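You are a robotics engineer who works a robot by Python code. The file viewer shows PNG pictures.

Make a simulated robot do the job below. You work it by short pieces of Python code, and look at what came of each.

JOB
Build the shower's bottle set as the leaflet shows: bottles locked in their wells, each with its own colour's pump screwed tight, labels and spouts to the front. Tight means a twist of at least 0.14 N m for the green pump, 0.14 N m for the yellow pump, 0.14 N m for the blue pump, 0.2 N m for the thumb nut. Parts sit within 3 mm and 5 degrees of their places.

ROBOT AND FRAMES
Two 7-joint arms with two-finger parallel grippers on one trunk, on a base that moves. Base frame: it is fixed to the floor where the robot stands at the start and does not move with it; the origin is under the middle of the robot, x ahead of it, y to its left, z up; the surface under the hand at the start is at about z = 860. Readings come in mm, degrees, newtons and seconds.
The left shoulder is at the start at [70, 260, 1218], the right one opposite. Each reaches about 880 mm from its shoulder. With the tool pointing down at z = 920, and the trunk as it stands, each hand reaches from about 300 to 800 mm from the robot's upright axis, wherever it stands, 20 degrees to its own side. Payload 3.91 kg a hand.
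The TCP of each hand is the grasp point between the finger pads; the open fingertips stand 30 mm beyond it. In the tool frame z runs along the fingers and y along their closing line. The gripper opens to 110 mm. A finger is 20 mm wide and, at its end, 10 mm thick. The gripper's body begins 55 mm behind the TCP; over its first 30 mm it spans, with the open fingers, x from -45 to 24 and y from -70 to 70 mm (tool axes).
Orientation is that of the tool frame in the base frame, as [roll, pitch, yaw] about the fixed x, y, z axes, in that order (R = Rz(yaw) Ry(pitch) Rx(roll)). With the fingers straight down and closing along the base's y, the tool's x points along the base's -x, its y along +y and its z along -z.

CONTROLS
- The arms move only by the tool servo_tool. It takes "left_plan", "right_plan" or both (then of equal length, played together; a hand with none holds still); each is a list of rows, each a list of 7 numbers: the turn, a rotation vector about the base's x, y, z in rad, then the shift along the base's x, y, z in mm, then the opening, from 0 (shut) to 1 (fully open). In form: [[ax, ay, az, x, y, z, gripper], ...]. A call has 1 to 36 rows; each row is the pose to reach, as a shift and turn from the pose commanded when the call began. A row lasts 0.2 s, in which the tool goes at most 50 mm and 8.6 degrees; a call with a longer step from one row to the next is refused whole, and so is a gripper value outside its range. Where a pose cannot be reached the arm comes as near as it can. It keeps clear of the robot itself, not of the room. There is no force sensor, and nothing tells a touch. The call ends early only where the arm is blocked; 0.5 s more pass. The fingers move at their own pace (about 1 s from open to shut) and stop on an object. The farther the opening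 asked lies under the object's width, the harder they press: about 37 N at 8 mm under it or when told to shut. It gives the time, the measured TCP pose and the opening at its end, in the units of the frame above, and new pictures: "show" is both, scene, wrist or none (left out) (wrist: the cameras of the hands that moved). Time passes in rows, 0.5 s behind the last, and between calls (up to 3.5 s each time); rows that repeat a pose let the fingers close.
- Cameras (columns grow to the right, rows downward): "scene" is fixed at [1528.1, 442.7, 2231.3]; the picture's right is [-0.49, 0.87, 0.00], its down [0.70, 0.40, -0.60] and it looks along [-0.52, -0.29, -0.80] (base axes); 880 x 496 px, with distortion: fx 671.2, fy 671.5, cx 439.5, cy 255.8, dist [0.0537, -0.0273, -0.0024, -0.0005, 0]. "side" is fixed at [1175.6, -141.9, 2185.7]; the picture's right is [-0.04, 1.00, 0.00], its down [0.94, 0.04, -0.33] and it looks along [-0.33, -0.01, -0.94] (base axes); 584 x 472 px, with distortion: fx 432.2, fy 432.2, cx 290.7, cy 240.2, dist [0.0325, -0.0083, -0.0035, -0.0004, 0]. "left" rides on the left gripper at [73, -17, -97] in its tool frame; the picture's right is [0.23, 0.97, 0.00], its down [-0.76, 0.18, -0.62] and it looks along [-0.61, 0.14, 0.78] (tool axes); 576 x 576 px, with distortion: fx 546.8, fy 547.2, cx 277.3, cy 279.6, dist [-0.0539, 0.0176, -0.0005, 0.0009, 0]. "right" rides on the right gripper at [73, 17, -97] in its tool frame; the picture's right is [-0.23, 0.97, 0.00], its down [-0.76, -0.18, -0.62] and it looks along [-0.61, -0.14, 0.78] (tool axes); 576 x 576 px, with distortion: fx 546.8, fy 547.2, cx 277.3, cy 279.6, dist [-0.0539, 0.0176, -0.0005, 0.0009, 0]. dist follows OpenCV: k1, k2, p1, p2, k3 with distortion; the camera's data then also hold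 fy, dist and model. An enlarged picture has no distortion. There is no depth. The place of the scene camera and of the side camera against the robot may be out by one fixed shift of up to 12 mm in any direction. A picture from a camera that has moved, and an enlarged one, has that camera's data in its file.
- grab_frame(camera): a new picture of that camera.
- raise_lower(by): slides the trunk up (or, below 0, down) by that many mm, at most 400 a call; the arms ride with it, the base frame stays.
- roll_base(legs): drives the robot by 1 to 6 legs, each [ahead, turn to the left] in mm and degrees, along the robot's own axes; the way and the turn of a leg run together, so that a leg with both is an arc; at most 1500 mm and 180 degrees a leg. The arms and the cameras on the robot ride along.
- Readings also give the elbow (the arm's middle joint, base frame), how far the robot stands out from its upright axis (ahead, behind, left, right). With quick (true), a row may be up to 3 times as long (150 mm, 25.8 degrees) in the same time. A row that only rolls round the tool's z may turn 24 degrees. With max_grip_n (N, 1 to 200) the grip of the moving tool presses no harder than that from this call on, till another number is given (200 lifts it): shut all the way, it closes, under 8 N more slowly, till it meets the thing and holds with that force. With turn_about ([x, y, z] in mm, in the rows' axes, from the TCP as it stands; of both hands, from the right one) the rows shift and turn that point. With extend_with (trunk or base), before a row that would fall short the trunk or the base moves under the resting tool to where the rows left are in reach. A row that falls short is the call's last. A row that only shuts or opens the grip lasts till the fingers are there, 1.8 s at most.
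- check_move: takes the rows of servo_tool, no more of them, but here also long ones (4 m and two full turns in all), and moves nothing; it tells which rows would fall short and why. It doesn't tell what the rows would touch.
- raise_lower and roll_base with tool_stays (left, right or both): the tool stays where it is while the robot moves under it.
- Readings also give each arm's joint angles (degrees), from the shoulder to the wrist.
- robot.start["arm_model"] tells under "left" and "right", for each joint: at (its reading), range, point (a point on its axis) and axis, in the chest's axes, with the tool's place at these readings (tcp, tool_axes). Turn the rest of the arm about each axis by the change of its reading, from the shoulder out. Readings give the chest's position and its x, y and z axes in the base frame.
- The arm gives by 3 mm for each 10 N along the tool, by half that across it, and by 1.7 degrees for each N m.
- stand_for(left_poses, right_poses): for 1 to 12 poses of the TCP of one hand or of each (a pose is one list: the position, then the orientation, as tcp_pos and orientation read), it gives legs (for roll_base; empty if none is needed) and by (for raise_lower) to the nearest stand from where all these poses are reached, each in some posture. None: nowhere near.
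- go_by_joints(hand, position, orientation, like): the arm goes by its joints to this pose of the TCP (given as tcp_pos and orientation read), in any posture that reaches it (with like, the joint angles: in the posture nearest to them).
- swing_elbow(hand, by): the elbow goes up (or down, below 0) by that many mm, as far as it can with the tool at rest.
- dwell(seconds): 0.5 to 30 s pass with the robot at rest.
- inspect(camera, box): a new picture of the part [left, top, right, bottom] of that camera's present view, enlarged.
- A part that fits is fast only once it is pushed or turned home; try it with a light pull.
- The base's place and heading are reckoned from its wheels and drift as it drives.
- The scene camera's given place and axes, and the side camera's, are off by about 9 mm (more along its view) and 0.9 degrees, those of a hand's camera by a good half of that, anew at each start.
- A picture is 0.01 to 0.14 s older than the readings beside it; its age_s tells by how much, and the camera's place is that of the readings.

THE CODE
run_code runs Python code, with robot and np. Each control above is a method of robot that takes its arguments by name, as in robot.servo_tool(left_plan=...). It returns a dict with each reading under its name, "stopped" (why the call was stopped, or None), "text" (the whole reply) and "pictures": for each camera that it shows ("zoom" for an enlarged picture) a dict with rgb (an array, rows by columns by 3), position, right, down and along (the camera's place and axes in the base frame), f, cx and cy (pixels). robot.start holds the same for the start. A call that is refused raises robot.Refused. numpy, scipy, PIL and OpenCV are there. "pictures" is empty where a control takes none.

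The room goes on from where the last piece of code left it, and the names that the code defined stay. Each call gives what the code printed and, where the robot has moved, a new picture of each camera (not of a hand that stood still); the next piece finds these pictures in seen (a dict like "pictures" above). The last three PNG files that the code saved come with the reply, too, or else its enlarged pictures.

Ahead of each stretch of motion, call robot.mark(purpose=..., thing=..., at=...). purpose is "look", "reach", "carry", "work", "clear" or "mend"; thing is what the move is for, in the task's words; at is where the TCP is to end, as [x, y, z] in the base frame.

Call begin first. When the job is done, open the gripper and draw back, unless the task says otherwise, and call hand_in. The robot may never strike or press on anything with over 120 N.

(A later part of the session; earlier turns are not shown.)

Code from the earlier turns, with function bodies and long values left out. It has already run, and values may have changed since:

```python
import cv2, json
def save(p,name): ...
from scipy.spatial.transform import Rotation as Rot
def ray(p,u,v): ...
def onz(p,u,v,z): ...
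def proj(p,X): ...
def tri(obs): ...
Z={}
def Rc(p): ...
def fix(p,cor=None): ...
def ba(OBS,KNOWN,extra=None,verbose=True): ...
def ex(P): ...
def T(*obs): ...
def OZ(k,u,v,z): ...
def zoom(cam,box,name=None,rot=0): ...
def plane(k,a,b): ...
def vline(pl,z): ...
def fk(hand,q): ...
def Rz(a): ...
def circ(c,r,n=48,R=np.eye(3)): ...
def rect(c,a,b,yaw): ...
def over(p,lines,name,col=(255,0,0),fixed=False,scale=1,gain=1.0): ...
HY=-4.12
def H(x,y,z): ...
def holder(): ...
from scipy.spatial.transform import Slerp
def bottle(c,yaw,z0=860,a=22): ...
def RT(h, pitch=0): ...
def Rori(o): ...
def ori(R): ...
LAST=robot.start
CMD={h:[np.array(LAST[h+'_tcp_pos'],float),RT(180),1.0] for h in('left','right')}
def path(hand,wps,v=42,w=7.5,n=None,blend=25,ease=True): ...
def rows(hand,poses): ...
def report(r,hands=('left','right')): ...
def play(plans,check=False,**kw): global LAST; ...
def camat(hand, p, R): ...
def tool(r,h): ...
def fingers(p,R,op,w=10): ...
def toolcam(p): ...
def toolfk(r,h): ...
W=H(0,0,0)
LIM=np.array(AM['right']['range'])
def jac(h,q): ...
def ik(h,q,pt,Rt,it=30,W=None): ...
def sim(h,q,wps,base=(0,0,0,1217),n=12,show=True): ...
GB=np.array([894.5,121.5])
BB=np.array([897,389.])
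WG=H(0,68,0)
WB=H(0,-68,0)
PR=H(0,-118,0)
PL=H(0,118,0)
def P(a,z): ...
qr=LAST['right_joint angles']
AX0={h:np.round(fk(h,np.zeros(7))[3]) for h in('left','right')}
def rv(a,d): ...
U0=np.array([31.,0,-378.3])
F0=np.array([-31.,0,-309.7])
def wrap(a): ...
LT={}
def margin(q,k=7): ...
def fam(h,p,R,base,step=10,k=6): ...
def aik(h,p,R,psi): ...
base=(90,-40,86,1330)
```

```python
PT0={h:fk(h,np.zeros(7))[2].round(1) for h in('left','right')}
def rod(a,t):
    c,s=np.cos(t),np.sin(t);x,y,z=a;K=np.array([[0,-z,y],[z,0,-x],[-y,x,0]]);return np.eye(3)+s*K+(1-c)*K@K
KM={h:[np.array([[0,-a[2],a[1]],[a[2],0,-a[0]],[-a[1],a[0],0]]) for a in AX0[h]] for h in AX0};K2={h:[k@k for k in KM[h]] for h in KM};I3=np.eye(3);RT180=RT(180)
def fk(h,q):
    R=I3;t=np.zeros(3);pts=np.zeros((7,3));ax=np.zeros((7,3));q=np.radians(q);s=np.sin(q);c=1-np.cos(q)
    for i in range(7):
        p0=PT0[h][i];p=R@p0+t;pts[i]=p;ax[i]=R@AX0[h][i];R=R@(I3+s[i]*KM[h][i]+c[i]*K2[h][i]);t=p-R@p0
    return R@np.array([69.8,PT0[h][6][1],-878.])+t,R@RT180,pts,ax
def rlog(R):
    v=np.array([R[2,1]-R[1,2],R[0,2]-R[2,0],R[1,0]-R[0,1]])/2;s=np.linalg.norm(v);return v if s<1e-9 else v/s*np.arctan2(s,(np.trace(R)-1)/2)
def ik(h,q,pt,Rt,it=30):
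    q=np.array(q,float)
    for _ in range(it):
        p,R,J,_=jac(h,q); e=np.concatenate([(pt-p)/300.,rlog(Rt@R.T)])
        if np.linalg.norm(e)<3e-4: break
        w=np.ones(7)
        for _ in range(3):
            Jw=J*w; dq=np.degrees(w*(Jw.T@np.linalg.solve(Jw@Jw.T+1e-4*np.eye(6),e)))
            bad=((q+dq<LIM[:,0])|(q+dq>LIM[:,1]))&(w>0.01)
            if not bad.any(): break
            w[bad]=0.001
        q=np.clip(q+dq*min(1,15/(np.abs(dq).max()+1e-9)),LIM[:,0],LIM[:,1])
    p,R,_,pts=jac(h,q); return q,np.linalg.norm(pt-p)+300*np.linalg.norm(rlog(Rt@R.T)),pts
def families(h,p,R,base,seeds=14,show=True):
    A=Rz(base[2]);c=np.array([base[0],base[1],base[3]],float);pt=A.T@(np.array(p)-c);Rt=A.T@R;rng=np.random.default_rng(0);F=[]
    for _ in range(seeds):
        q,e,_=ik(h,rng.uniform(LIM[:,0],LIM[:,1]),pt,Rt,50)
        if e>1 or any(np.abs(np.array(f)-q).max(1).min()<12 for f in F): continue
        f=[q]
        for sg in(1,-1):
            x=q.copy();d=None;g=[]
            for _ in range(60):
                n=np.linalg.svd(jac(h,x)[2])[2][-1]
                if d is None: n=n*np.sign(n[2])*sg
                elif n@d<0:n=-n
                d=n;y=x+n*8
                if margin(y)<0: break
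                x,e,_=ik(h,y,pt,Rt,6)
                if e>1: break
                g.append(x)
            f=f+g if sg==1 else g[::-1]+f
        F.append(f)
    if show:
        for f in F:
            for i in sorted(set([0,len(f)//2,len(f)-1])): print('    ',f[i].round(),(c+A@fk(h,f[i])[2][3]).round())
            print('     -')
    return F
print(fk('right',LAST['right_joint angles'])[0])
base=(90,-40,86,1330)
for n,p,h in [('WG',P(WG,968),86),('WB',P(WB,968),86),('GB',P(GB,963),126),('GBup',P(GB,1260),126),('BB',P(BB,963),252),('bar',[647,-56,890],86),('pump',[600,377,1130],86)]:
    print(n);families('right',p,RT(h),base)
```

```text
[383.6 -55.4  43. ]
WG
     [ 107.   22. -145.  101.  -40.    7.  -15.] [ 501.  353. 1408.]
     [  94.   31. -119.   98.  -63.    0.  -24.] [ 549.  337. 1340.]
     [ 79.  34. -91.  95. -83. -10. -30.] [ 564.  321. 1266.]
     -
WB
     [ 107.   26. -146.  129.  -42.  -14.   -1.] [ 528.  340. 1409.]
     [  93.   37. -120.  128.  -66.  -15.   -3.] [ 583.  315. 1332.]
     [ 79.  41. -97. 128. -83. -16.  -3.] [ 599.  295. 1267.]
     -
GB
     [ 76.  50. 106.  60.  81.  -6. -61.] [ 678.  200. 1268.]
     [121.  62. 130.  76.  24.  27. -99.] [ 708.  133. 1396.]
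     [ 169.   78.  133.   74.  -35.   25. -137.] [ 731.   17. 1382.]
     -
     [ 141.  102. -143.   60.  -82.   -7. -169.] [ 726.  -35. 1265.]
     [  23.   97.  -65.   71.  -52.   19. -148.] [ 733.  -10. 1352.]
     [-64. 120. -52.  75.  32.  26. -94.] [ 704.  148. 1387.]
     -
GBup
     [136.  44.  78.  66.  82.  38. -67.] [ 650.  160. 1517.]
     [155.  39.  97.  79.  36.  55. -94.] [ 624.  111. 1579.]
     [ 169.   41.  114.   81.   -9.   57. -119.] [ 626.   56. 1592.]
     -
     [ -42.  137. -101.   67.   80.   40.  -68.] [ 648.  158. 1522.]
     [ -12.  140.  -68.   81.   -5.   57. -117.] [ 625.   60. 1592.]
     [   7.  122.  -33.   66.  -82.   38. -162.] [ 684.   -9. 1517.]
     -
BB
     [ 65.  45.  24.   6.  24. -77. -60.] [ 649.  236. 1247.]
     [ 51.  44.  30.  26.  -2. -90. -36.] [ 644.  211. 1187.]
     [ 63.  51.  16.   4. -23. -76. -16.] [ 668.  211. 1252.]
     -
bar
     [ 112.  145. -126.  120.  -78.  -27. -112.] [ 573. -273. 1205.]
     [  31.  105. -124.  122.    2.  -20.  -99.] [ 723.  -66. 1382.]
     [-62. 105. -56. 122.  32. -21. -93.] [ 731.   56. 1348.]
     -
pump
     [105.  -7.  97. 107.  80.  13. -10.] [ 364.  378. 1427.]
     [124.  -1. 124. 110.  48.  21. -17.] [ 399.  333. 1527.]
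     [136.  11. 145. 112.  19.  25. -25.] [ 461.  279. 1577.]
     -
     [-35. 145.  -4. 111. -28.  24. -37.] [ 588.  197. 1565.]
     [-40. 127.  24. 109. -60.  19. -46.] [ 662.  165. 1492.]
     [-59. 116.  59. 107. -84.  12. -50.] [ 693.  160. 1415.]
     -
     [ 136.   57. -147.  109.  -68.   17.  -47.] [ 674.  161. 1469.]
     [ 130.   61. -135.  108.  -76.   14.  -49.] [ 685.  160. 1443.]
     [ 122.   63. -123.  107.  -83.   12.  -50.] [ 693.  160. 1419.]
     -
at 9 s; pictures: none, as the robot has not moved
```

```python
import time
# random sampling of tool-down postures: choose q1..q4, solve q5,q6 for tool down (vectorised)
def samp(h,N,seed=0):
    rng=np.random.default_rng(seed);q=rng.uniform(LIM[:4,0],LIM[:4,1],(N,4));A=AX0[h]
    R=Rot.from_rotvec(np.radians(q[:,:1])*A[0])*Rot.from_rotvec(np.radians(q[:,1:2])*A[1])*Rot.from_rotvec(np.radians(q[:,2:3])*A[2])
    e=PT0[h][1]+R.apply(U0);R=R*Rot.from_rotvec(np.radians(q[:,3:4])*A[3]);j5=e+R.apply([-31,0,-232.2])
    u=R.inv().apply([0,0,1.]);a=np.arctan2(-u[:,1],u[:,2]);b=np.arcsin(u[:,0])
    out=[]
    for aa,bb in((a,b),(np.radians(wrap(np.degrees(a)+180)),np.radians(wrap(180-np.degrees(b))))):
        w=j5+(R*Rot.from_rotvec(aa[:,None]*np.array([1.,0,0]))).apply([0,0,-77.5])
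        Q=np.column_stack([q,np.degrees(aa)*A[4][0],np.degrees(bb)*A[5][1]]);m=np.minimum(Q-LIM[:6,0],LIM[:6,1]-Q).min(1);ok=m>0
        out.append((Q[ok],m[ok],(w-[0,0,190])[ok],e[ok]))
    return [np.concatenate(x) for x in zip(*out)]
t=time.time();Qs,Ms,Ts,Es=samp('right',1500000);print(len(Qs),time.time()-t, fk('right',list(Qs[0])+[0])[0],Ts[0])
import matplotlib;matplotlib.use('Agg');import matplotlib.pyplot as plt
fig,ax=plt.subplots(3,4,figsize=(16,12))
up=Es[:,2]-(Ts[:,2]+190)
for i,(nm,sel) in enumerate([('A q3<-60,q1>60',(Qs[:,0]>60)&(Qs[:,2]<-60)&(up>40)),('B q1<60,q2>85',(Qs[:,0]<60)&(Qs[:,1]>85)&(up>40)),('C q2<85,|q3|<60',(Qs[:,1]<85)&(abs(Qs[:,2])<60))]):
    for j,dz in enumerate([-430,-300,-170,-30]):
        s=sel&(abs(Ts[:,2]-dz)<20);G=np.zeros((40,40));ix=((Ts[s,0]+400)/30).astype(int);iy=((Ts[s,1]+1000)/30).astype(int);ok=(ix>=0)&(ix<40)&(iy>=0)&(iy<40)
        np.maximum.at(G,(ix[ok],iy[ok]),Ms[s][ok]);G[G==0]=np.nan
        ax[i,j].imshow(G,origin='lower',extent=[-1000,200,-400,800],vmin=0,vmax=30,cmap='RdYlGn');ax[i,j].invert_xaxis();ax[i,j].plot([-260,0],[70,0],'k+');ax[i,j].set_title(f'{nm} dz {dz}');ax[i,j].grid()
plt.tight_layout();plt.savefig('a.png',dpi=80)
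```

```text
703889 30.624294996261597 [ 623.9 -541.4 -312.4] [ 623.9 -541.5 -312.3]
Traceback (most recent call last):
  File "code30", line 16, in <module>
    import matplotlib;matplotlib.use('Agg');import matplotlib.pyplot as plt
    ^^^^^^^^^^^^^^^^^
ModuleNotFoundError: No module named 'matplotlib'
at 9 s; pictures: none, as the robot has not moved
```

```python
up=Es[:,2]-(Ts[:,2]+190)
FAM=[('A',(Qs[:,0]>60)&(Qs[:,2]<-60)&(up>40)),('B',(Qs[:,0]<60)&(Qs[:,1]>85)&(up>40)),('C',(Qs[:,1]<85)&(abs(Qs[:,2])<60))]
rowsI=[]
for nm,sel in FAM:
    ims=[]
    for dz in [-430,-300,-170,-30]:
        s=sel&(abs(Ts[:,2]-dz)<25);G=np.zeros((30,30));ix=((800-Ts[s,0])/40).astype(int);iy=((200-Ts[s,1])/40).astype(int);ok=(ix>=0)&(ix<30)&(iy>=0)&(iy<30)
        np.maximum.at(G,(ix[ok],iy[ok]),Ms[s][ok])
        im=np.full((30,30,3),255,np.uint8);im[G>0]=(255,120,120);im[G>6]=(255,230,90);im[G>14]=(120,220,120);im[G>24]=(30,160,60)
        im=cv2.resize(im,None,fx=12,fy=12,interpolation=cv2.INTER_NEAREST)
        for k in range(0,361,60): cv2.line(im,(k,0),(k,360),(150,150,150));cv2.line(im,(0,k),(360,k),(150,150,150))
        cv2.circle(im,(int((200+260)*.3),int((800-70)*.3)),4,(0,0,0),-1);cv2.circle(im,(60,240),6,(0,0,255),1);cv2.putText(im,f'{nm} dz {dz}',(200,20),0,.6,(0,0,0));ims.append(np.pad(im,((3,3),(3,3),(0,0))))
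    rowsI.append(np.hstack(ims))
save(np.vstack(rowsI),'a.png')
```

```text
at 9 s; pictures: a.png
```

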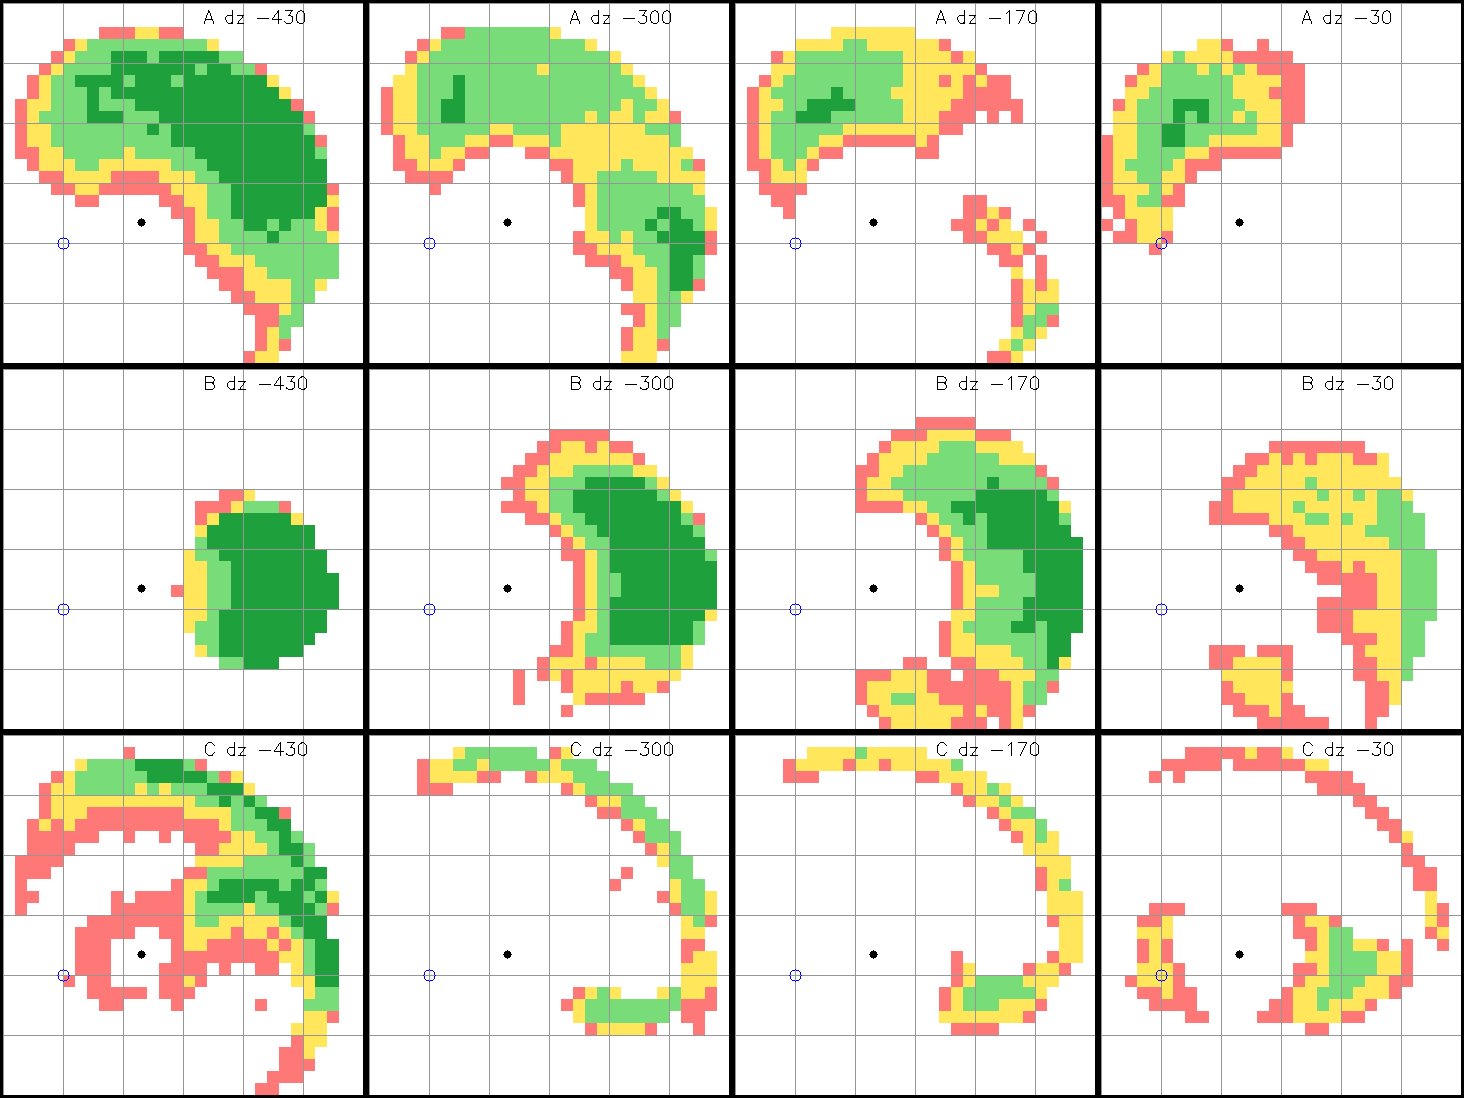

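```python
def ikn(h,q,pt,Rt,push=4.0,k7=False):
    q,e,pts=ik(h,q,pt,Rt,12)
    if push and e<1:
        for _ in range(2):
            n=np.linalg.svd(jac(h,q)[2])[2][-1];lo=q-LIM[:,0];hi=LIM[:,1]-q
            g=np.exp(-lo/8)-np.exp(-hi/8)
            if not k7: g[6]=0
            s=np.clip(20*(g@n),-push,push)
            if abs(s)<0.2: break
            q,e,pts=ik(h,np.clip(q+s*n,LIM[:,0],LIM[:,1]),pt,Rt,6)
    return q,e,pts
def sim(h,q,wps,base,step=45,show=True,push=4.0,free7=False):
    A=Rz(base[2]);c=np.array([base[0],base[1],base[3]],float);worst=99;out=[]
    p0,R0,_,_=fk(h,q);p0=c+A@p0;R0=A@R0
    if free7: LIM[6]=[-2000,2000]
    for p,R in wps:
        p=np.array(p,float);sl=Slerp([0,1],Rot.from_matrix([R0,R]));me=0;mm=99
        n=int(max(np.linalg.norm(p-p0)/step,np.degrees(Rot.from_matrix(R@R0.T).magnitude())/12))+1
        for t in np.arange(1,n+1)/n:
            q,e,pts=ikn(h,q,A.T@(p0+(p-p0)*t-c),A.T@sl(t).as_matrix(),push);me=max(me,e);mm=min(mm,margin(q,6),(q[3]-20)/2);out.append((q.copy(),c+pts@A.T))
        p0=p;R0=R;worst=min(worst,mm if me<1 else -me)
        if show: print(p0,round(np.degrees(np.arctan2(R[1,0],R[0,0]))),'q',q.round(),'elbow',(c+A@pts[3]).round(),'err',round(me,1),'margin',round(mm))
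    LIM[6]=[-172,172]
    return q,worst,out
def edge_d(x,y): # distance of a point from the table's near edge (positive on the robot's side)
    return -(Rz(HY).T@np.array([x-296.5,y-562,0]))[0]
def colclear(b):
    return min(edge_d(*(np.array(b[:2])+(Rz(b[2])@[cx,cy,0])[:2])) for cx in(-45,-215) for cy in(-110,110))
qA=np.array([110,25,-125,100,-50,10,0.])
def wp_bottles(R=RT(86)):
    return [(P(WG,968),R),(P(WG,1130),R),([640,160,1262],R),([770,135,1262],R),(P(GB,1100),R),(P(GB,963),R),(P(GB,1100),R),([770,135,1262],R),([640,200,1262],R),(P(WB,1130),R),(P(WB,968),R),(P(WB,1130),R),([650,370,1262],R),([780,380,1262],R),(P(BB,1100),R),(P(BB,963),R)]
res=[];t=time.time()
for hd in(55,65,75,86):
  for y in(-20,40,100):
    for zt in(1380,1425):
        x=260
        while colclear((x,y,hd))<40: x-=5
        b=(x,y,hd,zt);q,w,_=sim('right',qA,wp_bottles()[:1],b,show=False,free7=True);q,w,_=sim('right',q,wp_bottles(),b,show=False,free7=True,step=70);res.append((round(w,1),b))
print(sorted(res,reverse=True),time.time()-t)
```

```text
[(np.float64(-54.6), (145, 40, 55, 1380)), (np.float64(-68.3), (145, 40, 55, 1425)), (np.float64(-77.3), (125, -20, 65, 1380)), (np.float64(-80.9), (125, -20, 65, 1425)), (np.float64(-91.4), (130, 40, 65, 1425)), (np.float64(-104.2), (140, -20, 55, 1380)), (np.float64(-123.2), (140, -20, 55, 1425)), (np.float64(-135.5), (130, 40, 65, 1380)), (np.float64(-185.2), (110, -20, 75, 1380)), (np.float64(-199.7), (100, -20, 86, 1425)), (np.float64(-212.0), (110, -20, 75, 1425)), (np.float64(-239.3), (100, -20, 86, 1380)), (np.float64(-249.0), (150, 100, 55, 1425)), (np.float64(-260.3), (150, 100, 55, 1380)), (np.float64(-292.8), (135, 100, 65, 1380)), (np.float64(-299.1), (105, 40, 86, 1425)), (np.float64(-318.5), (115, 40, 75, 1380)), (np.float64(-322.9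), (120, 100, 75, 1425)), (np.float64(-335.5), (115, 40, 75, 1425)), (np.float64(-370.2), (105, 40, 86, 1380)), (np.float64(-372.7), (120, 100, 75, 1380)), (np.float64(-401.6), (135, 100, 65, 1425)), (np.float64(-422.2), (110, 100, 86, 1425)), (np.float64(-429.1), (110, 100, 86, 1380))] 10.041990041732788
at 9 s; pictures: none, as the robot has not moved
```

```python
for b in[(125,-20,65,1425),(145,40,55,1425),(100,-20,86,1425)]:
    print(b);q,w,_=sim('right',qA,wp_bottles()[:1],b,show=False,free7=True);q,w,_=sim('right',q,wp_bottles(),b,free7=True,step=50)
```

```text
(125, -20, 65, 1425)
[380.9 461.4 968. ] 86 q [  84.   -6. -127.   65.  -54.    9.  -35.] elbow [ 487.  296. 1366.] err 0.0 margin 17
[ 380.9  461.4 1130. ] 86 q [ 101.   -1. -118.   81.  -64.   15.  -28.] elbow [ 517.  286. 1486.] err 0.0 margin 19
[ 640.  160. 1262.] 86 q [ 138.   58. -132.  133.  -75.   18.  -43.] elbow [ 739.  -53. 1574.] err 0.1 margin 9
[ 770.  135. 1262.] 86 q [ 143.   67. -141.  109.  -83.   17.  -76.] elbow [ 749. -102. 1544.] err 0.1 margin 1
[ 894.5  121.5 1100. ] 86 q [ 106.   68. -131.   75.  -66.   12. -103.] elbow [ 769.  -62. 1451.] err 0.1 margin 3
[894.5 121.5 963. ] 86 q [  80.   61. -125.   63.  -48.   14. -102.] elbow [ 763.  -19. 1372.] err 0.1 margin 18
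[ 894.5  121.5 1100. ] 86 q [ 102.   69. -124.   74.  -69.   10. -105.] elbow [ 770.  -66. 1442.] err 0.1 margin 15
[ 770.  135. 1262.] 86 q [ 143.   67. -141.  109.  -83.   17.  -76.] elbow [ 749. -102. 1544.] err 0.1 margin 1
[ 640.  200. 1262.] 86 q [ 135.   53. -132.  126.  -72.   18.  -44.] elbow [ 731.  -15. 1585.] err 0.0 margin 4
[ 371.1  325.8 1130. ] 86 q [ 107.    7. -120.  117.  -58.    3.   -4.] elbow [ 560.  259. 1519.] err 0.1 margin 13
[371.1 325.8 968. ] 86 q [  85.    4. -127.  101.  -54.  -12.  -16.] elbow [ 551.  273. 1374.] err 0.1 margin 20
[ 371.1  325.8 1130. ] 86 q [ 105.    8. -117.  117.  -62.    2.   -4.] elbow [ 568.  259. 1507.] err 0.0 margin 22
[ 650.  370. 1262.] 86 q [ 122.   30. -130.   90.  -67.   27.  -55.] elbow [ 669.  133. 1588.] err 0.0 margin 17
[ 780.  380. 1262.] 86 q [ 115.   28. -138.   58.  -72.   37.  -85.] elbow [ 670.  157. 1552.] err 0.1 margin 9
[ 897.  389. 1100.] 86 q [  90.   24. -140.   22.  -65.   43. -102.] elbow [ 662.  198. 1403.] err 54.1 margin 1
[897. 389. 963.] 86 q [  76.   25. -139.   22.  -41.   38.  -87.] elbow [ 659.  179. 1318.] err 77.7 margin 1
(145, 40, 55, 1425)
[380.9 461.4 968. ] 86 q [  83.  -14. -125.   69.  -57.    4.  -34.] elbow [ 506.  306. 1361.] err 0.0 margin 9
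[ 380.9  461.4 1130. ] 86 q [ 101.  -10. -113.   85.  -66.   12.  -26.] elbow [ 532.  299. 1481.] err 0.0 margin 10
[ 640.  160. 1262.] 86 q [ 134.   51. -127.  136.  -70.   17.  -41.] elbow [ 739.  -49. 1592.] err 0.1 margin 8
[ 770.  135. 1262.] 86 q [ 137.   59. -137.  114.  -77.   18.  -74.] elbow [ 748. -101. 1565.] err 0.1 margin 7
[ 894.5  121.5 1100. ] 86 q [ 105.   60. -130.   80.  -64.   12. -101.] elbow [ 776.  -63. 1459.] err 0.1 margin 8
[894.5 121.5 963. ] 86 q [  82.   54. -125.   67.  -49.   11. -103.] elbow [ 773.  -25. 1373.] err 0.1 margin 19
[ 894.5  121.5 1100. ] 86 q [ 101.   61. -123.   79.  -68.   10. -103.] elbow [ 777.  -67. 1448.] err 0.0 margin 16
[ 770.  135. 1262.] 86 q [ 136.   60. -135.  113.  -78.   18.  -74.] elbow [ 750. -101. 1560.] err 0.1 margin 6
[ 640.  200. 1262.] 86 q [ 131.   45. -127.  130.  -68.   18.  -42.] elbow [ 732.  -10. 1600.] err 0.0 margin 9
[ 371.1  325.8 1130. ] 86 q [ 107.   -4. -117.  121.  -57.    1.   -0.] elbow [ 563.  276. 1522.] err 0.1 margin 10
[371.1 325.8 968. ] 86 q [  84.   -6. -127.  104.  -56.  -14.  -14.] elbow [ 560.  286. 1367.] err 0.1 margin 17
[ 371.1  325.8 1130. ] 86 q [ 104.   -2. -113.  120.  -63.    1.   -1.] elbow [ 574.  275. 1504.] err 0.0 margin 18
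[ 650.  370. 1262.] 86 q [ 122.   23. -126.   95.  -64.   27.  -52.] elbow [ 679.  137. 1597.] err 0.0 margin 20
[ 780.  380. 1262.] 86 q [ 117.   22. -135.   66.  -68.   36.  -79.] elbow [ 685.  152. 1567.] err 0.0 margin 12
[ 897.  389. 1100.] 86 q [  94.   20. -139.   37.  -56.   37.  -92.] elbow [ 697.  182. 1425.] err 43.3 margin 8
[897. 389. 963.] 86 q [  82.   20. -139.   37.  -41.   29.  -85.] elbow [ 694.  174. 1349.] err 76.0 margin 8
(100, -20, 86, 1425)
[380.9 461.4 968. ] 86 q [  86.   27. -127.   93.  -51.   -5.  -24.] elbow [ 536.  368. 1383.] err 0.1 margin 20
[ 380.9  461.4 1130. ] 86 q [ 105.   31. -121.  108.  -64.    5.  -16.] elbow [ 562.  348. 1496.] err 0.0 margin 20
[ 640.  160. 1262.] 86 q [ 143.   73. -146.  143.  -84.    8.  -27.] elbow [ 726.  105. 1513.] err 155.8 margin 0
[ 770.  135. 1262.] 86 q [ 142.   87. -147.   84.  -84.    5.  -94.] elbow [ 744.   49. 1439.] err 198.2 margin 0
[ 894.5  121.5 1100. ] 86 q [  75.  102.  -95.   74.  -72.    8. -117.] elbow [ 737.  -41. 1435.] err 169.8 margin 0
[894.5 121.5 963. ] 86 q [  66.   89. -123.   66.  -35.   20. -102.] elbow [ 743.   29. 1396.] err 0.1 margin 23
[ 894.5  121.5 1100. ] 86 q [  76.  102.  -96.   74.  -72.    8. -117.] elbow [ 737.  -42. 1433.] err 0.1 margin 12
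[ 770.  135. 1262.] 86 q [ 40. 121. -50. 113. -75.  19. -87.] elbow [ 694.  -89. 1571.] err 0.0 margin 3
[ 640.  200. 1262.] 86 q [ 19. 120. -24. 136. -67.  17. -51.] elbow [ 696.  -21. 1602.] err 0.0 margin 8
[ 371.1  325.8 1130. ] 86 q [-63. 142.  43. 139. -51.  -6.   0.] elbow [ 598.  304. 1549.] err 46.0 margin 1
[371.1 325.8 968. ] 86 q [-66. 145.  18. 131. -24. -15. -18.] elbow [ 593.  317. 1527.] err 152.8 margin 0
[ 371.1  325.8 1130. ] 86 q [-66. 147.  46. 139. -53.  -8.   5.] elbow [ 573.  327. 1539.] err 115.8 margin 0
[ 650.  370. 1262.] 86 q [-30. 123.  19. 108. -67.  22. -54.] elbow [ 686.  140. 1595.] err 0.1 margin 4
[ 780.  380. 1262.] 86 q [-34. 125.   8.  80. -63.  33. -78.] elbow [ 682.  159. 1589.] err 0.1 margin 18
[ 897.  389. 1100.] 86 q [-65. 128.  -6.  58. -20.  43. -66.] elbow [ 681.  230. 1492.] err 35.5 margin 1
[897. 389. 963.] 86 q [-66. 123. -12.  72.  -5.  24. -60.] elbow [ 699.  204. 1479.] err 139.6 margin 0
at 9 s; pictures: none, as the robot has not moved
```

```python
def wp_g(R=RT(86)):
    return [(P(WG,968),R),(P(WG,1120),R),([640,190,1255],R),([725,150,1255],R),([800,135,1150],R),([885,122,1040],R),(P(GB,963),R)]
def wp_b(R=RT(86)):
    return [(P(WB,968),R),(P(WB,1120),R),([650,370,1255],R),([740,378,1255],R),([810,385,1140],R),([885,389,1030],R),(P(BB,963),R)]
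res=[];t=time.time()
for hd in(50,55,60,65,70):
  for y in(20,50,80,110):
    for zt in(1310,1345,1380):
        x=260
        while colclear((x,y,hd))<35: x-=5
        b=(x,y,hd,zt);ws=[]
        for wp in(wp_g(),wp_b()):
            q,w,_=sim('right',qA,wp[:1],b,show=False,free7=True);q,w,_=sim('right',q,wp,b,show=False,free7=True,step=60);ws.append(int(w))
        res.append((min(ws),ws,b))
for x in sorted(res,reverse=True)[:14]: print(x)
print([x for x in sorted(res,key=lambda x:-x[1][1])[:8]])
```

```text
(4, [4, 5], (165, 110, 50, 1310))
(2, [5, 2], (165, 110, 50, 1345))
(1, [1, 2], (155, 80, 55, 1310))
(0, [3, 0], (155, 80, 55, 1345))
(-4, [3, -4], (165, 110, 50, 1380))
(-12, [4, -12], (155, 80, 55, 1380))
(-18, [6, -18], (160, 80, 50, 1345))
(-22, [1, -22], (140, 50, 60, 1380))
(-25, [7, -25], (160, 80, 50, 1310))
(-29, [6, -29], (160, 80, 50, 1380))
(-29, [4, -29], (150, 50, 55, 1310))
(-33, [1, -33], (140, 20, 60, 1310))
(-36, [4, -36], (160, 50, 50, 1310))
(-38, [-38, 0], (145, 80, 60, 1380))
[(-46, [-46, 6], (145, 80, 60, 1310)), (4, [4, 5], (165, 110, 50, 1310)), (-45, [-45, 5], (155, 110, 55, 1310)), (-42, [-42, 5], (155, 110, 55, 1345)), (-40, [-40, 4], (145, 80, 60, 1345)), (-40, [-40, 3], (155, 110, 55, 1380)), (-103, [-103, 3], (135, 50, 65, 1310)), (-84, [-84, 3], (135, 80, 65, 1380))]
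at 9 s; pictures: none, as the robot has not moved
```

```python
B1=(255,140,0,1385);WK=(45,53,45,1385)
def B2W(b,x,y,z): return np.array([b[0],b[1],0])+Rz(b[2])@np.array([x,y,z],float)
print('col',colclear(B1),colclear(WK))
qr0=np.array(LAST['right_joint angles'])
print('right');q,w,_=sim('right',qr0,[(B2W(B1,470,-150,1290),RT(250)),([790,110,1200],RT(290)),(P(GB,1060),RT(306)),(P(GB,963),RT(306)),([885,122,1040],RT(306)),([800,100,1160],RT(290)),(B2W(B1,450,-150,1265),RT(270))],B1)
q,w,_=sim('right',q,[(P(WG,1130),RT(266)),(P(WG,968),RT(266)),(P(WG,1100),RT(266)),([520,200,1200],RT(266)),([647,-56,1195],RT(266)),([647,-56,890],RT(266)),([647,-56,1195],RT(266)),([520,200,1190],RT(266)),(H(0,0,1100),RT(266)),(H(0,0,1002),RT(266)),(P(PR,1005),RT(176)),([600,322,1100],RT(100)),([604,432,1130],RT(100)),([604,432,1010],RT(100))],WK)
print('left');q,w,_=sim('left',[120,30,-130,110,-60,20,-120],[(B2W(B1,460,250,1265),RT(252))],B1,show=False)
q,w,_=sim('left',q,[(B2W(B1,460,250,1265),RT(252)),([810,385,1200],RT(252)),(P(BB,1060),RT(252)),(P(BB,963),RT(252)),([885,389,1030],RT(252)),([810,385,1150],RT(290)),(B2W(B1,450,250,1265),RT(340))],B1)
q,w,_=sim('left',q,[(P(WB,1130),RT(86)),(P(WB,968),RT(86)),(P(WB,1100),RT(86)),(P(PL,1005),RT(86)),(B2W(WK,420,300,1200),RT(86))],WK)
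```

```text
col 48.054597817379424 160.56309322338313
right
[ 725.  -10. 1290.] -110 q [ 136.   17. -124.  113.  -56.   33.  112.] elbow [ 595. -208. 1637.] err 0.1 margin 18
[ 790.  110. 1200.] -70 q [ 121.   -3. -127.   90.  -51.   31.   73.] elbow [ 657.  -78. 1564.] err 0.1 margin 20
[ 894.5  121.5 1060. ] -54 q [  96.  -15. -138.   45.  -54.   37.   34.] elbow [ 685.   -3. 1401.] err 0.1 margin 8
[894.5 121.5 963. ] -54 q [  77.  -23. -146.   15.  -57.   42.   21.] elbow [ 652.   43. 1283.] err 3.9 margin -2
[ 885.  122. 1040.] -54 q [  83.  -19. -101.   15.  -81.    7.   -2.] elbow [ 671.   29. 1338.] err 0.1 margin -3
[ 800.  100. 1160.] -70 q [  95.  -23. -141.   16.  -84.   57.   18.] elbow [ 666.   46. 1389.] err 122.8 margin -3
[ 705.  -10. 1265.] -90 q [ 104.  -21. -143.   21.  -84.   63.   37.] elbow [ 668.   30. 1446.] err 250.5 margin -1
[ 380.9  461.4 1130. ] -94 q [ 103.  -11. -111.   73.  -71.   19.  134.] elbow [ 462.  243. 1455.] err 0.0 margin 4
[380.9 461.4 968. ] -94 q [  85.  -15. -122.   61.  -61.   10.  129.] elbow [ 442.  258. 1340.] err 0.1 margin 8
[ 380.9  461.4 1100. ] -94 q [ 100.  -12. -114.   73.  -68.   17.  135.] elbow [ 461.  247. 1439.] err 0.1 margin 10
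[ 520.  200. 1200.] -94 q [ 123.   32. -121.  125.  -65.   15.  138.] elbow [ 611.   -4. 1552.] err 0.1 margin 17
[ 647.  -56. 1195.] -94 q [ 141.   74. -139.  124.  -83.   11.   94.] elbow [ 601. -265. 1468.] err 31.8 margin 1
[647. -56. 890.] -94 q [  77.   68. -127.  101.  -42.  -13.   78.] elbow [ 631. -213. 1331.] err 0.1 margin 0
[ 647.  -56. 1195.] -94 q [ 142.   74. -139.  124.  -84.   11.   94.] elbow [ 598. -269. 1467.] err 24.2 margin 0
[ 520.  200. 1190.] -94 q [ 122.   32. -123.  125.  -63.   14.  138.] elbow [ 610.   -0. 1551.] err 0.1 margin 2
[ 376.   393.6 1100. ] -94 q [ 106.   -5. -119.   95.  -59.   13.  149.] elbow [ 494.  217. 1475.] err 0.0 margin 18
[ 376.   393.6 1002. ] -94 q [  94.   -7. -123.   88.  -56.    5.  144.] elbow [ 492.  232. 1395.] err 0.0 margin 16
[ 367.5  275.9 1005. ] 176 q [ 23.  23. -54. 110. -64. -64. 172.] elbow [ 477.  -60. 1062.] err 251.5 margin 19
[ 600.  322. 1100.] 100 q [ 62.   6.  -1.  27. -64. -77. 172.] elbow [ 551.  138. 1237.] err 305.7 margin 3
[ 604.  432. 1130.] 100 q [ 78.  -1.  -2.   9. -61. -80. 172.] elbow [ 539.  190. 1334.] err 221.7 margin -5
[ 604.  432. 1010.] 100 q [  51.   -9.    4.   49.  -43. -103.  172.] elbow [ 454.  179. 1172.] err 134.2 margin -5
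left
[ 715.  390. 1265.] -108 q [ 133.   33. -125.  119.  -65.   26. -116.] elbow [ 580.  583. 1599.] err 0.0 margin 19
[ 810.  385. 1200.] -108 q [ 120.   25. -129.   97.  -62.   24. -129.] elbow [ 639.  539. 1547.] err 0.0 margin 18
[ 897.  389. 1060.] -108 q [  99.   16. -130.   66.  -58.   23. -145.] elbow [ 694.  482. 1423.] err 0.1 margin 17
[897. 389. 963.] -108 q [  86.   13. -128.   54.  -55.   19. -150.] elbow [ 697.  463. 1343.] err 0.1 margin 17
[ 885.  389. 1030.] -108 q [  94.   18. -124.   66.  -61.   16. -147.] elbow [ 693.  494. 1394.] err 0.0 margin 20
[ 810.  385. 1150.] -70 q [ 109.   28. -117.   96.  -70.   15.  -94.] elbow [ 657.  556. 1483.] err 0.1 margin 14
[ 705.  390. 1265.] -20 q [ 131.   35. -119.  122.  -69.   26.  -27.] elbow [ 582.  593. 1587.] err 0.1 margin 14
[ 371.1  325.8 1130. ] 86 q [ 110.   -8. -114.  103.  -60.   14.   61.] elbow [ 218.  477. 1500.] err 0.1 margin 15
[371.1 325.8 968. ] 86 q [  89.  -12. -123.   90.  -57.   -1.   53.] elbow [ 240.  473. 1362.] err 0.1 margin 11
[ 371.1  325.8 1100. ] 86 q [ 104.   -8. -112.  101.  -64.    9.   59.] elbow [ 224.  485. 1463.] err 0.0 margin 13
[ 384.5  511.3 1005. ] 86 q [  94.    3. -126.   77.  -56.   11.   27.] elbow [ 183.  550. 1393.] err 0.0 margin 18
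[ 129.9  562.1 1200. ] 86 q [ 126.   43. -125.  130.  -67.   14.   32.] elbow [ -85.  631. 1544.] err 0.0 margin 14
at 9 s; pictures: none, as the robot has not moved
```

```python
def tst(h,wp,b):
    q,w,_=sim(h,qA,wp[:1],b,show=False,free7=True,step=150);q,w,_=sim(h,q,wp[:1]*4,b,show=False,free7=True);q,w,_=sim(h,q,wp,b,show=False,free7=True,step=60);return int(w)
res=[]
for hd in(0,5,10,15):
  for y in(100,140,170):
    for zt in(1330,1360,1390):
        x=300
        while colclear((x,y,hd))<40: x-=5
        b=(x,y,hd,zt);R=RT(hd)
        ws=[tst('right',[(B2W(b,460,-150,1265),R),([800,100,1160],R),(P(GB,1040),R),(P(GB,963),R)],b),tst('left',[(B2W(b,460,220,1265),R),([810,385,1160],R),(P(BB,1040),R),(P(BB,963),R)],b)]
        res.append((min(ws),ws,b))
for x in sorted(res,reverse=True)[:8]: print(x)
res=[]
for hd in(35,40,45,50):
  for x,y in((0,0),(0,60),(50,20),(50,80),(100,20),(100,80),(0,120),(50,140)):
    for zt in(1370,1420):
        b=(x,y,hd,zt);R=RT(hd)
        ws=[tst('right',[(P(WG,1130),R),(P(WG,968),R)],b),tst('right',[(H(0,0,1060),R),([520,170,1185],R),([647,-56,1185],R),([647,-56,890],R)],b),tst('right',[(P(WG,1150),R),([604,432,1150],R),([604,432,1010],R)],b),tst('left',[(P(WB,1130),R),(P(WB,968),R)],b)]
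        res.append((min(ws),ws,b))
for x in sorted(res,reverse=True)[:10]: print(x)
```

```text
(14, [15, 14], (255, 170, 5, 1330))
(13, [13, 15], (265, 170, 0, 1330))
(13, [13, 13], (250, 140, 5, 1330))
(12, [15, 12], (255, 170, 5, 1360))
(12, [12, 16], (265, 170, 0, 1360))
(11, [11, 11], (250, 140, 5, 1360))
(9, [13, 9], (255, 170, 5, 1390))
(8, [8, 16], (265, 170, 0, 1390))
(3, [6, 3, 4, 10], (0, 120, 35, 1370))
(3, [5, 3, 9, 10], (50, 140, 35, 1420))
(3, [3, 3, 7, 13], (50, 80, 40, 1420))
(1, [1, 1, 3, 16], (100, 80, 40, 1420))
(0, [12, 0, 8, 5], (0, 120, 40, 1420))
(0, [1, 1, 0, 15], (50, 20, 45, 1370))
(0, [0, 6, 1, 18], (50, 80, 35, 1370))
(-2, [-2, 1, 1, 19], (100, 20, 45, 1370))
(-13, [-13, 3, 1, 19], (100, 20, 45, 1420))
(-14, [-8, 9, -14, 17], (50, 80, 35, 1420))
at 9 s; pictures: none, as the robot has not moved
```

```python
robot.mark(purpose='clear',thing='yellow bottle',at=[385,350,1250])
p,R,_=CMD['left']
pl=[(p.copy(),R,0.62)];CMD_save=[p.copy(),R.copy(),0.0];CMD['left'][2]=0.62
pl+=path('left',[(p+[0,0,70],None,None),([385,350,1120],None,0.66)],blend=25)
r=play({'left':pl})
Z['L9']=zoom('left',[0,0,576,576])
def shift(dz):
    global LAST
    r=robot.raise_lower(by=dz);LAST=r
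    for h in CMD: CMD[h][0]=CMD[h][0]+[0,0,dz]
    report(r);return r
r=shift(130)
print(r['text'])
Z['S12']=zoom('scene',[600,195,720,290]);over(Z['S12'],bottle(W,HY,866.5,22.5),'a.png',gain=1.6,scale=1.5)
```

```text
left t 12.1 tcp [ 385.1  351.3 1120.4] err [0.1 1.3 0.4] rot err [-0.11, -0.09, -0.18] hd 175.7 open 75.7 
   q [-28.0, 133.1, 40.0, 132.5, -65.1, 28.8, 159.9] elbow [217.6, 521.5, 1449.0] chest [0.1, 1.0, 1218.7]
left t 14.2 tcp [ 386.2  350.4 1248.8] err [ 1.2  0.4 -1.2] rot err [-0.1, 0.01, -0.18] hd 175.7 open 72.7 
   q [-28.5, 132.8, 40.8, 132.5, -65.7, 28.7, 159.9] elbow [222.2, 525.2, 1575.3] chest [0.7, 0.9, 1347.7]
right t 14.2 tcp [ 385.3  -54.9 1391.4] err [ 0.3  0.1 -0.6] rot err [-0.0, -0.0, 0.1] hd -161.9 open 109.9 
   q [146.0, 7.0, -106.2, 102.4, -70.2, 60.1, 167.7] elbow [287.7, -273.8, 1657.3] chest [0.7, 0.9, 1347.7]
time_s: 14.2
left_tcp_pos: [386.2, 350.4, 1248.8]
left_orientation: [-179.9, 0.0, 175.7]
left_opening: 72.7
left_joint angles: [-28.5, 132.8, 40.8, 132.5, -65.7, 28.7, 159.9]
left_elbow: [222.2, 525.2, 1575.3]
right_tcp_pos: [385.3, -54.9, 1391.4]
right_orientation: [-180.0, -8.0, -161.9]
right_opening: 109.9
right_joint angles: [146.0, 7.0, -106.2, 102.4, -70.2, 60.1, 167.7]
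right_elbow: [287.7, -273.8, 1657.3]
trunk travel left (down, up): [-858.0, 82.0]
robot x, y, heading: [4.0, 3.8, -0.1]
stands out: [456.0, 284.0, 604.0, 341.0]
chest position: [0.7, 0.9, 1347.7]
chest axes: [[1.0, 0.0, -0.0007], [0.0, 1.0, -0.0001], [0.0007, 0.0001, 1.0]]
at 14 s; pictures: scene, right, left, side, a.png
```

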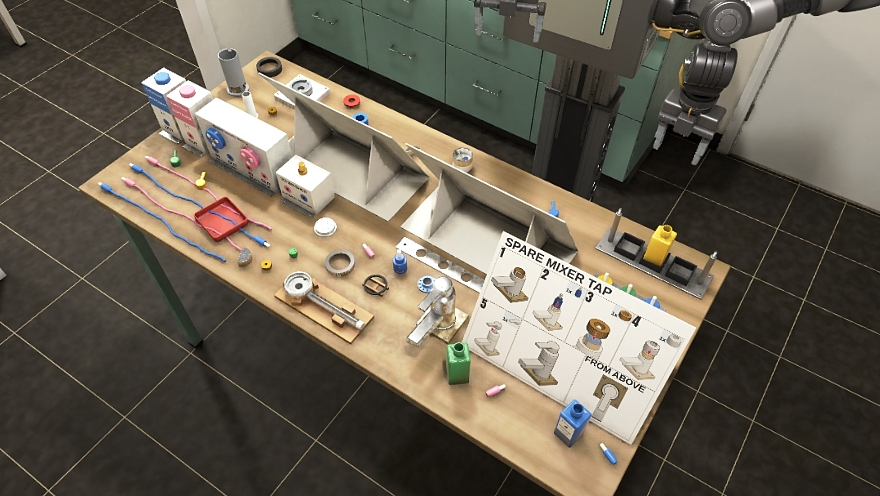

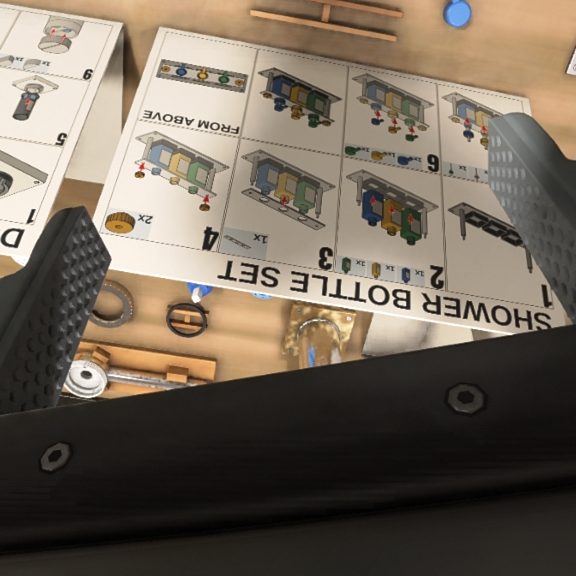

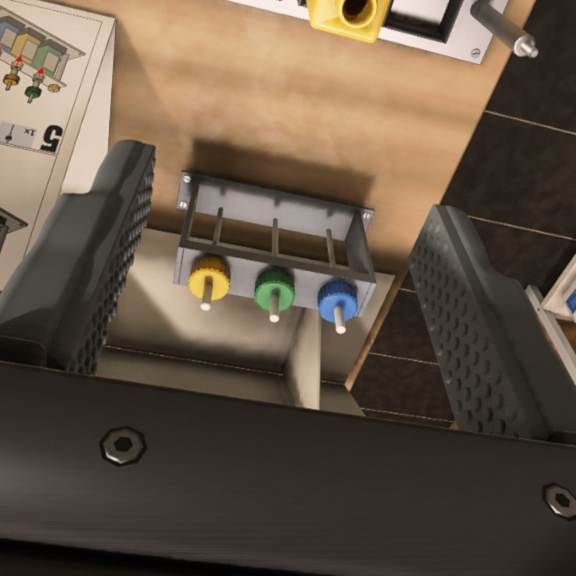

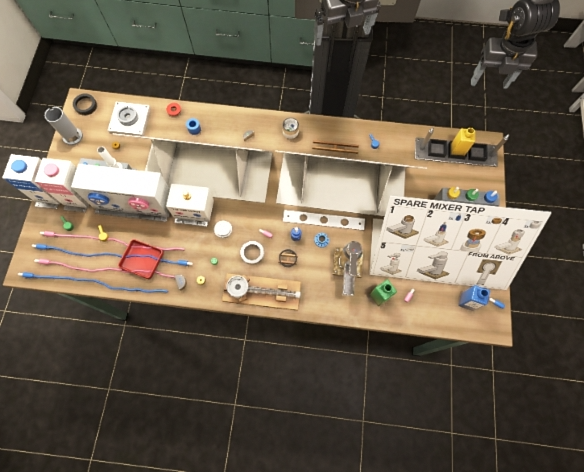

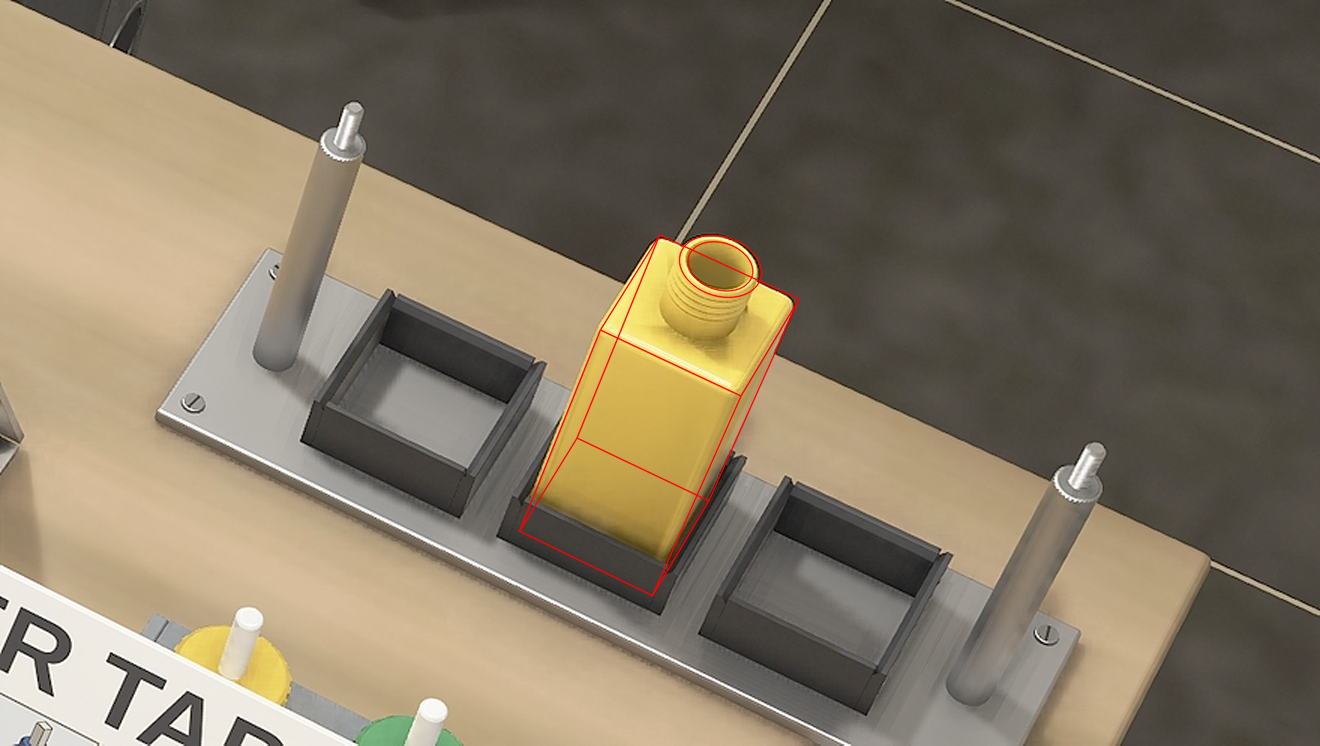

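```python
Z['L10']=zoom('left',[165,140,385,360],'a.png');Z['L11']=zoom('left',[320,0,550,110],'b.png')
Z['R3']=zoom('right',[60,220,380,420],'c.png');Z['R4']=zoom('right',[130,0,576,200])
Z['L12']=zoom('left',[0,0,160,160])
```

```text
at 14 s; pictures: a.png, b.png, c.png
```

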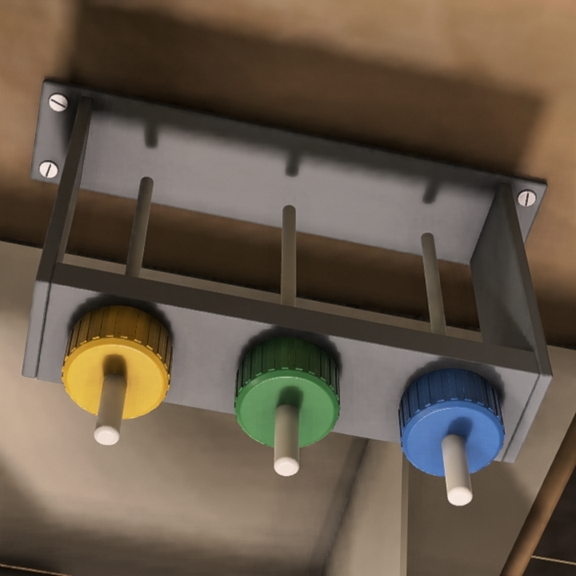

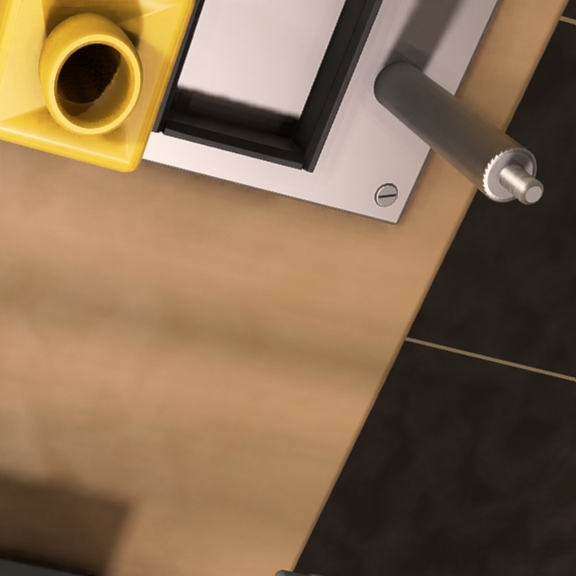

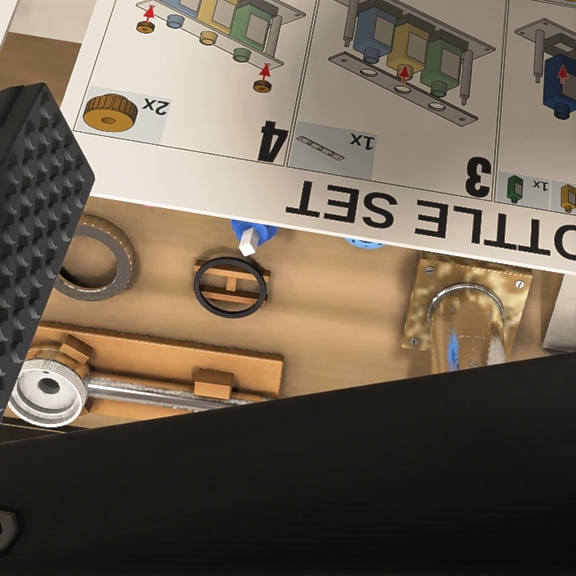

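```python
save(np.rot90(Z['L12']['rgb'],2).copy(),'a.png');save(Z['L9'],'b.png');Z['R5']=zoom('right',[420,60,520,180],'c.png',2)
```

```text
at 14 s; pictures: a.png, b.png, c.png
```

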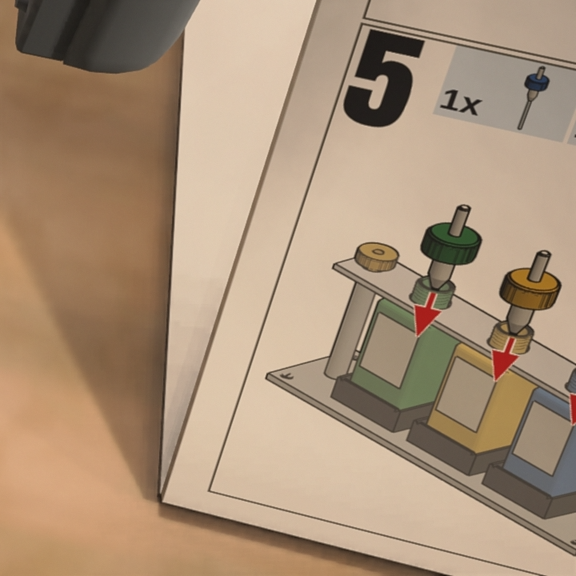

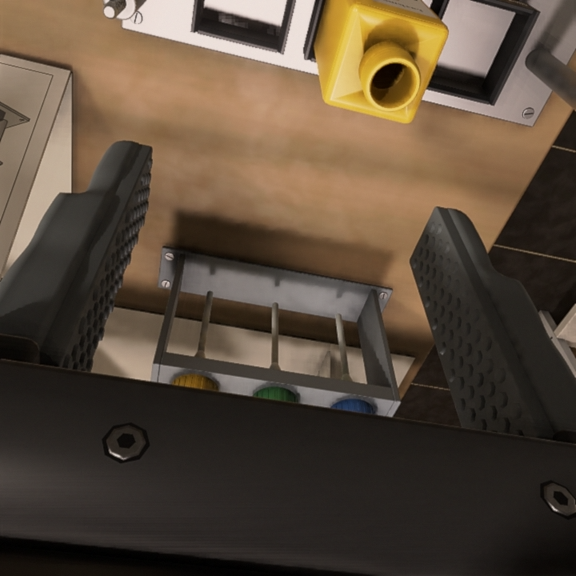

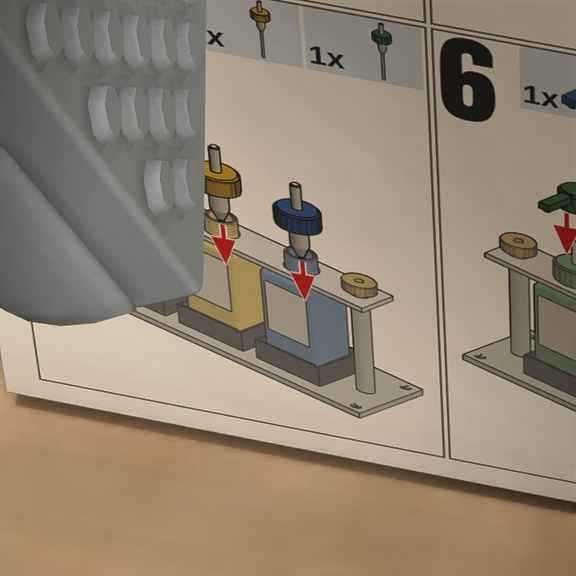

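```python
def gain(p,g=1.6,s=1.5):
    im=(255*(p['rgb']/255.)**(1/g)).astype(np.uint8); return cv2.resize(im,None,fx=s,fy=s,interpolation=cv2.INTER_CUBIC)
Z['R6']=zoom('right',[10,185,150,325]);Z['R7']=zoom('right',[436,90,576,230])
save(gain(Z['R6']),'a.png');save(gain(Z['R7'],1.2),'b.png');save(Z['R4'],'c.png')
```

```text
at 14 s; pictures: a.png, b.png, c.png
```

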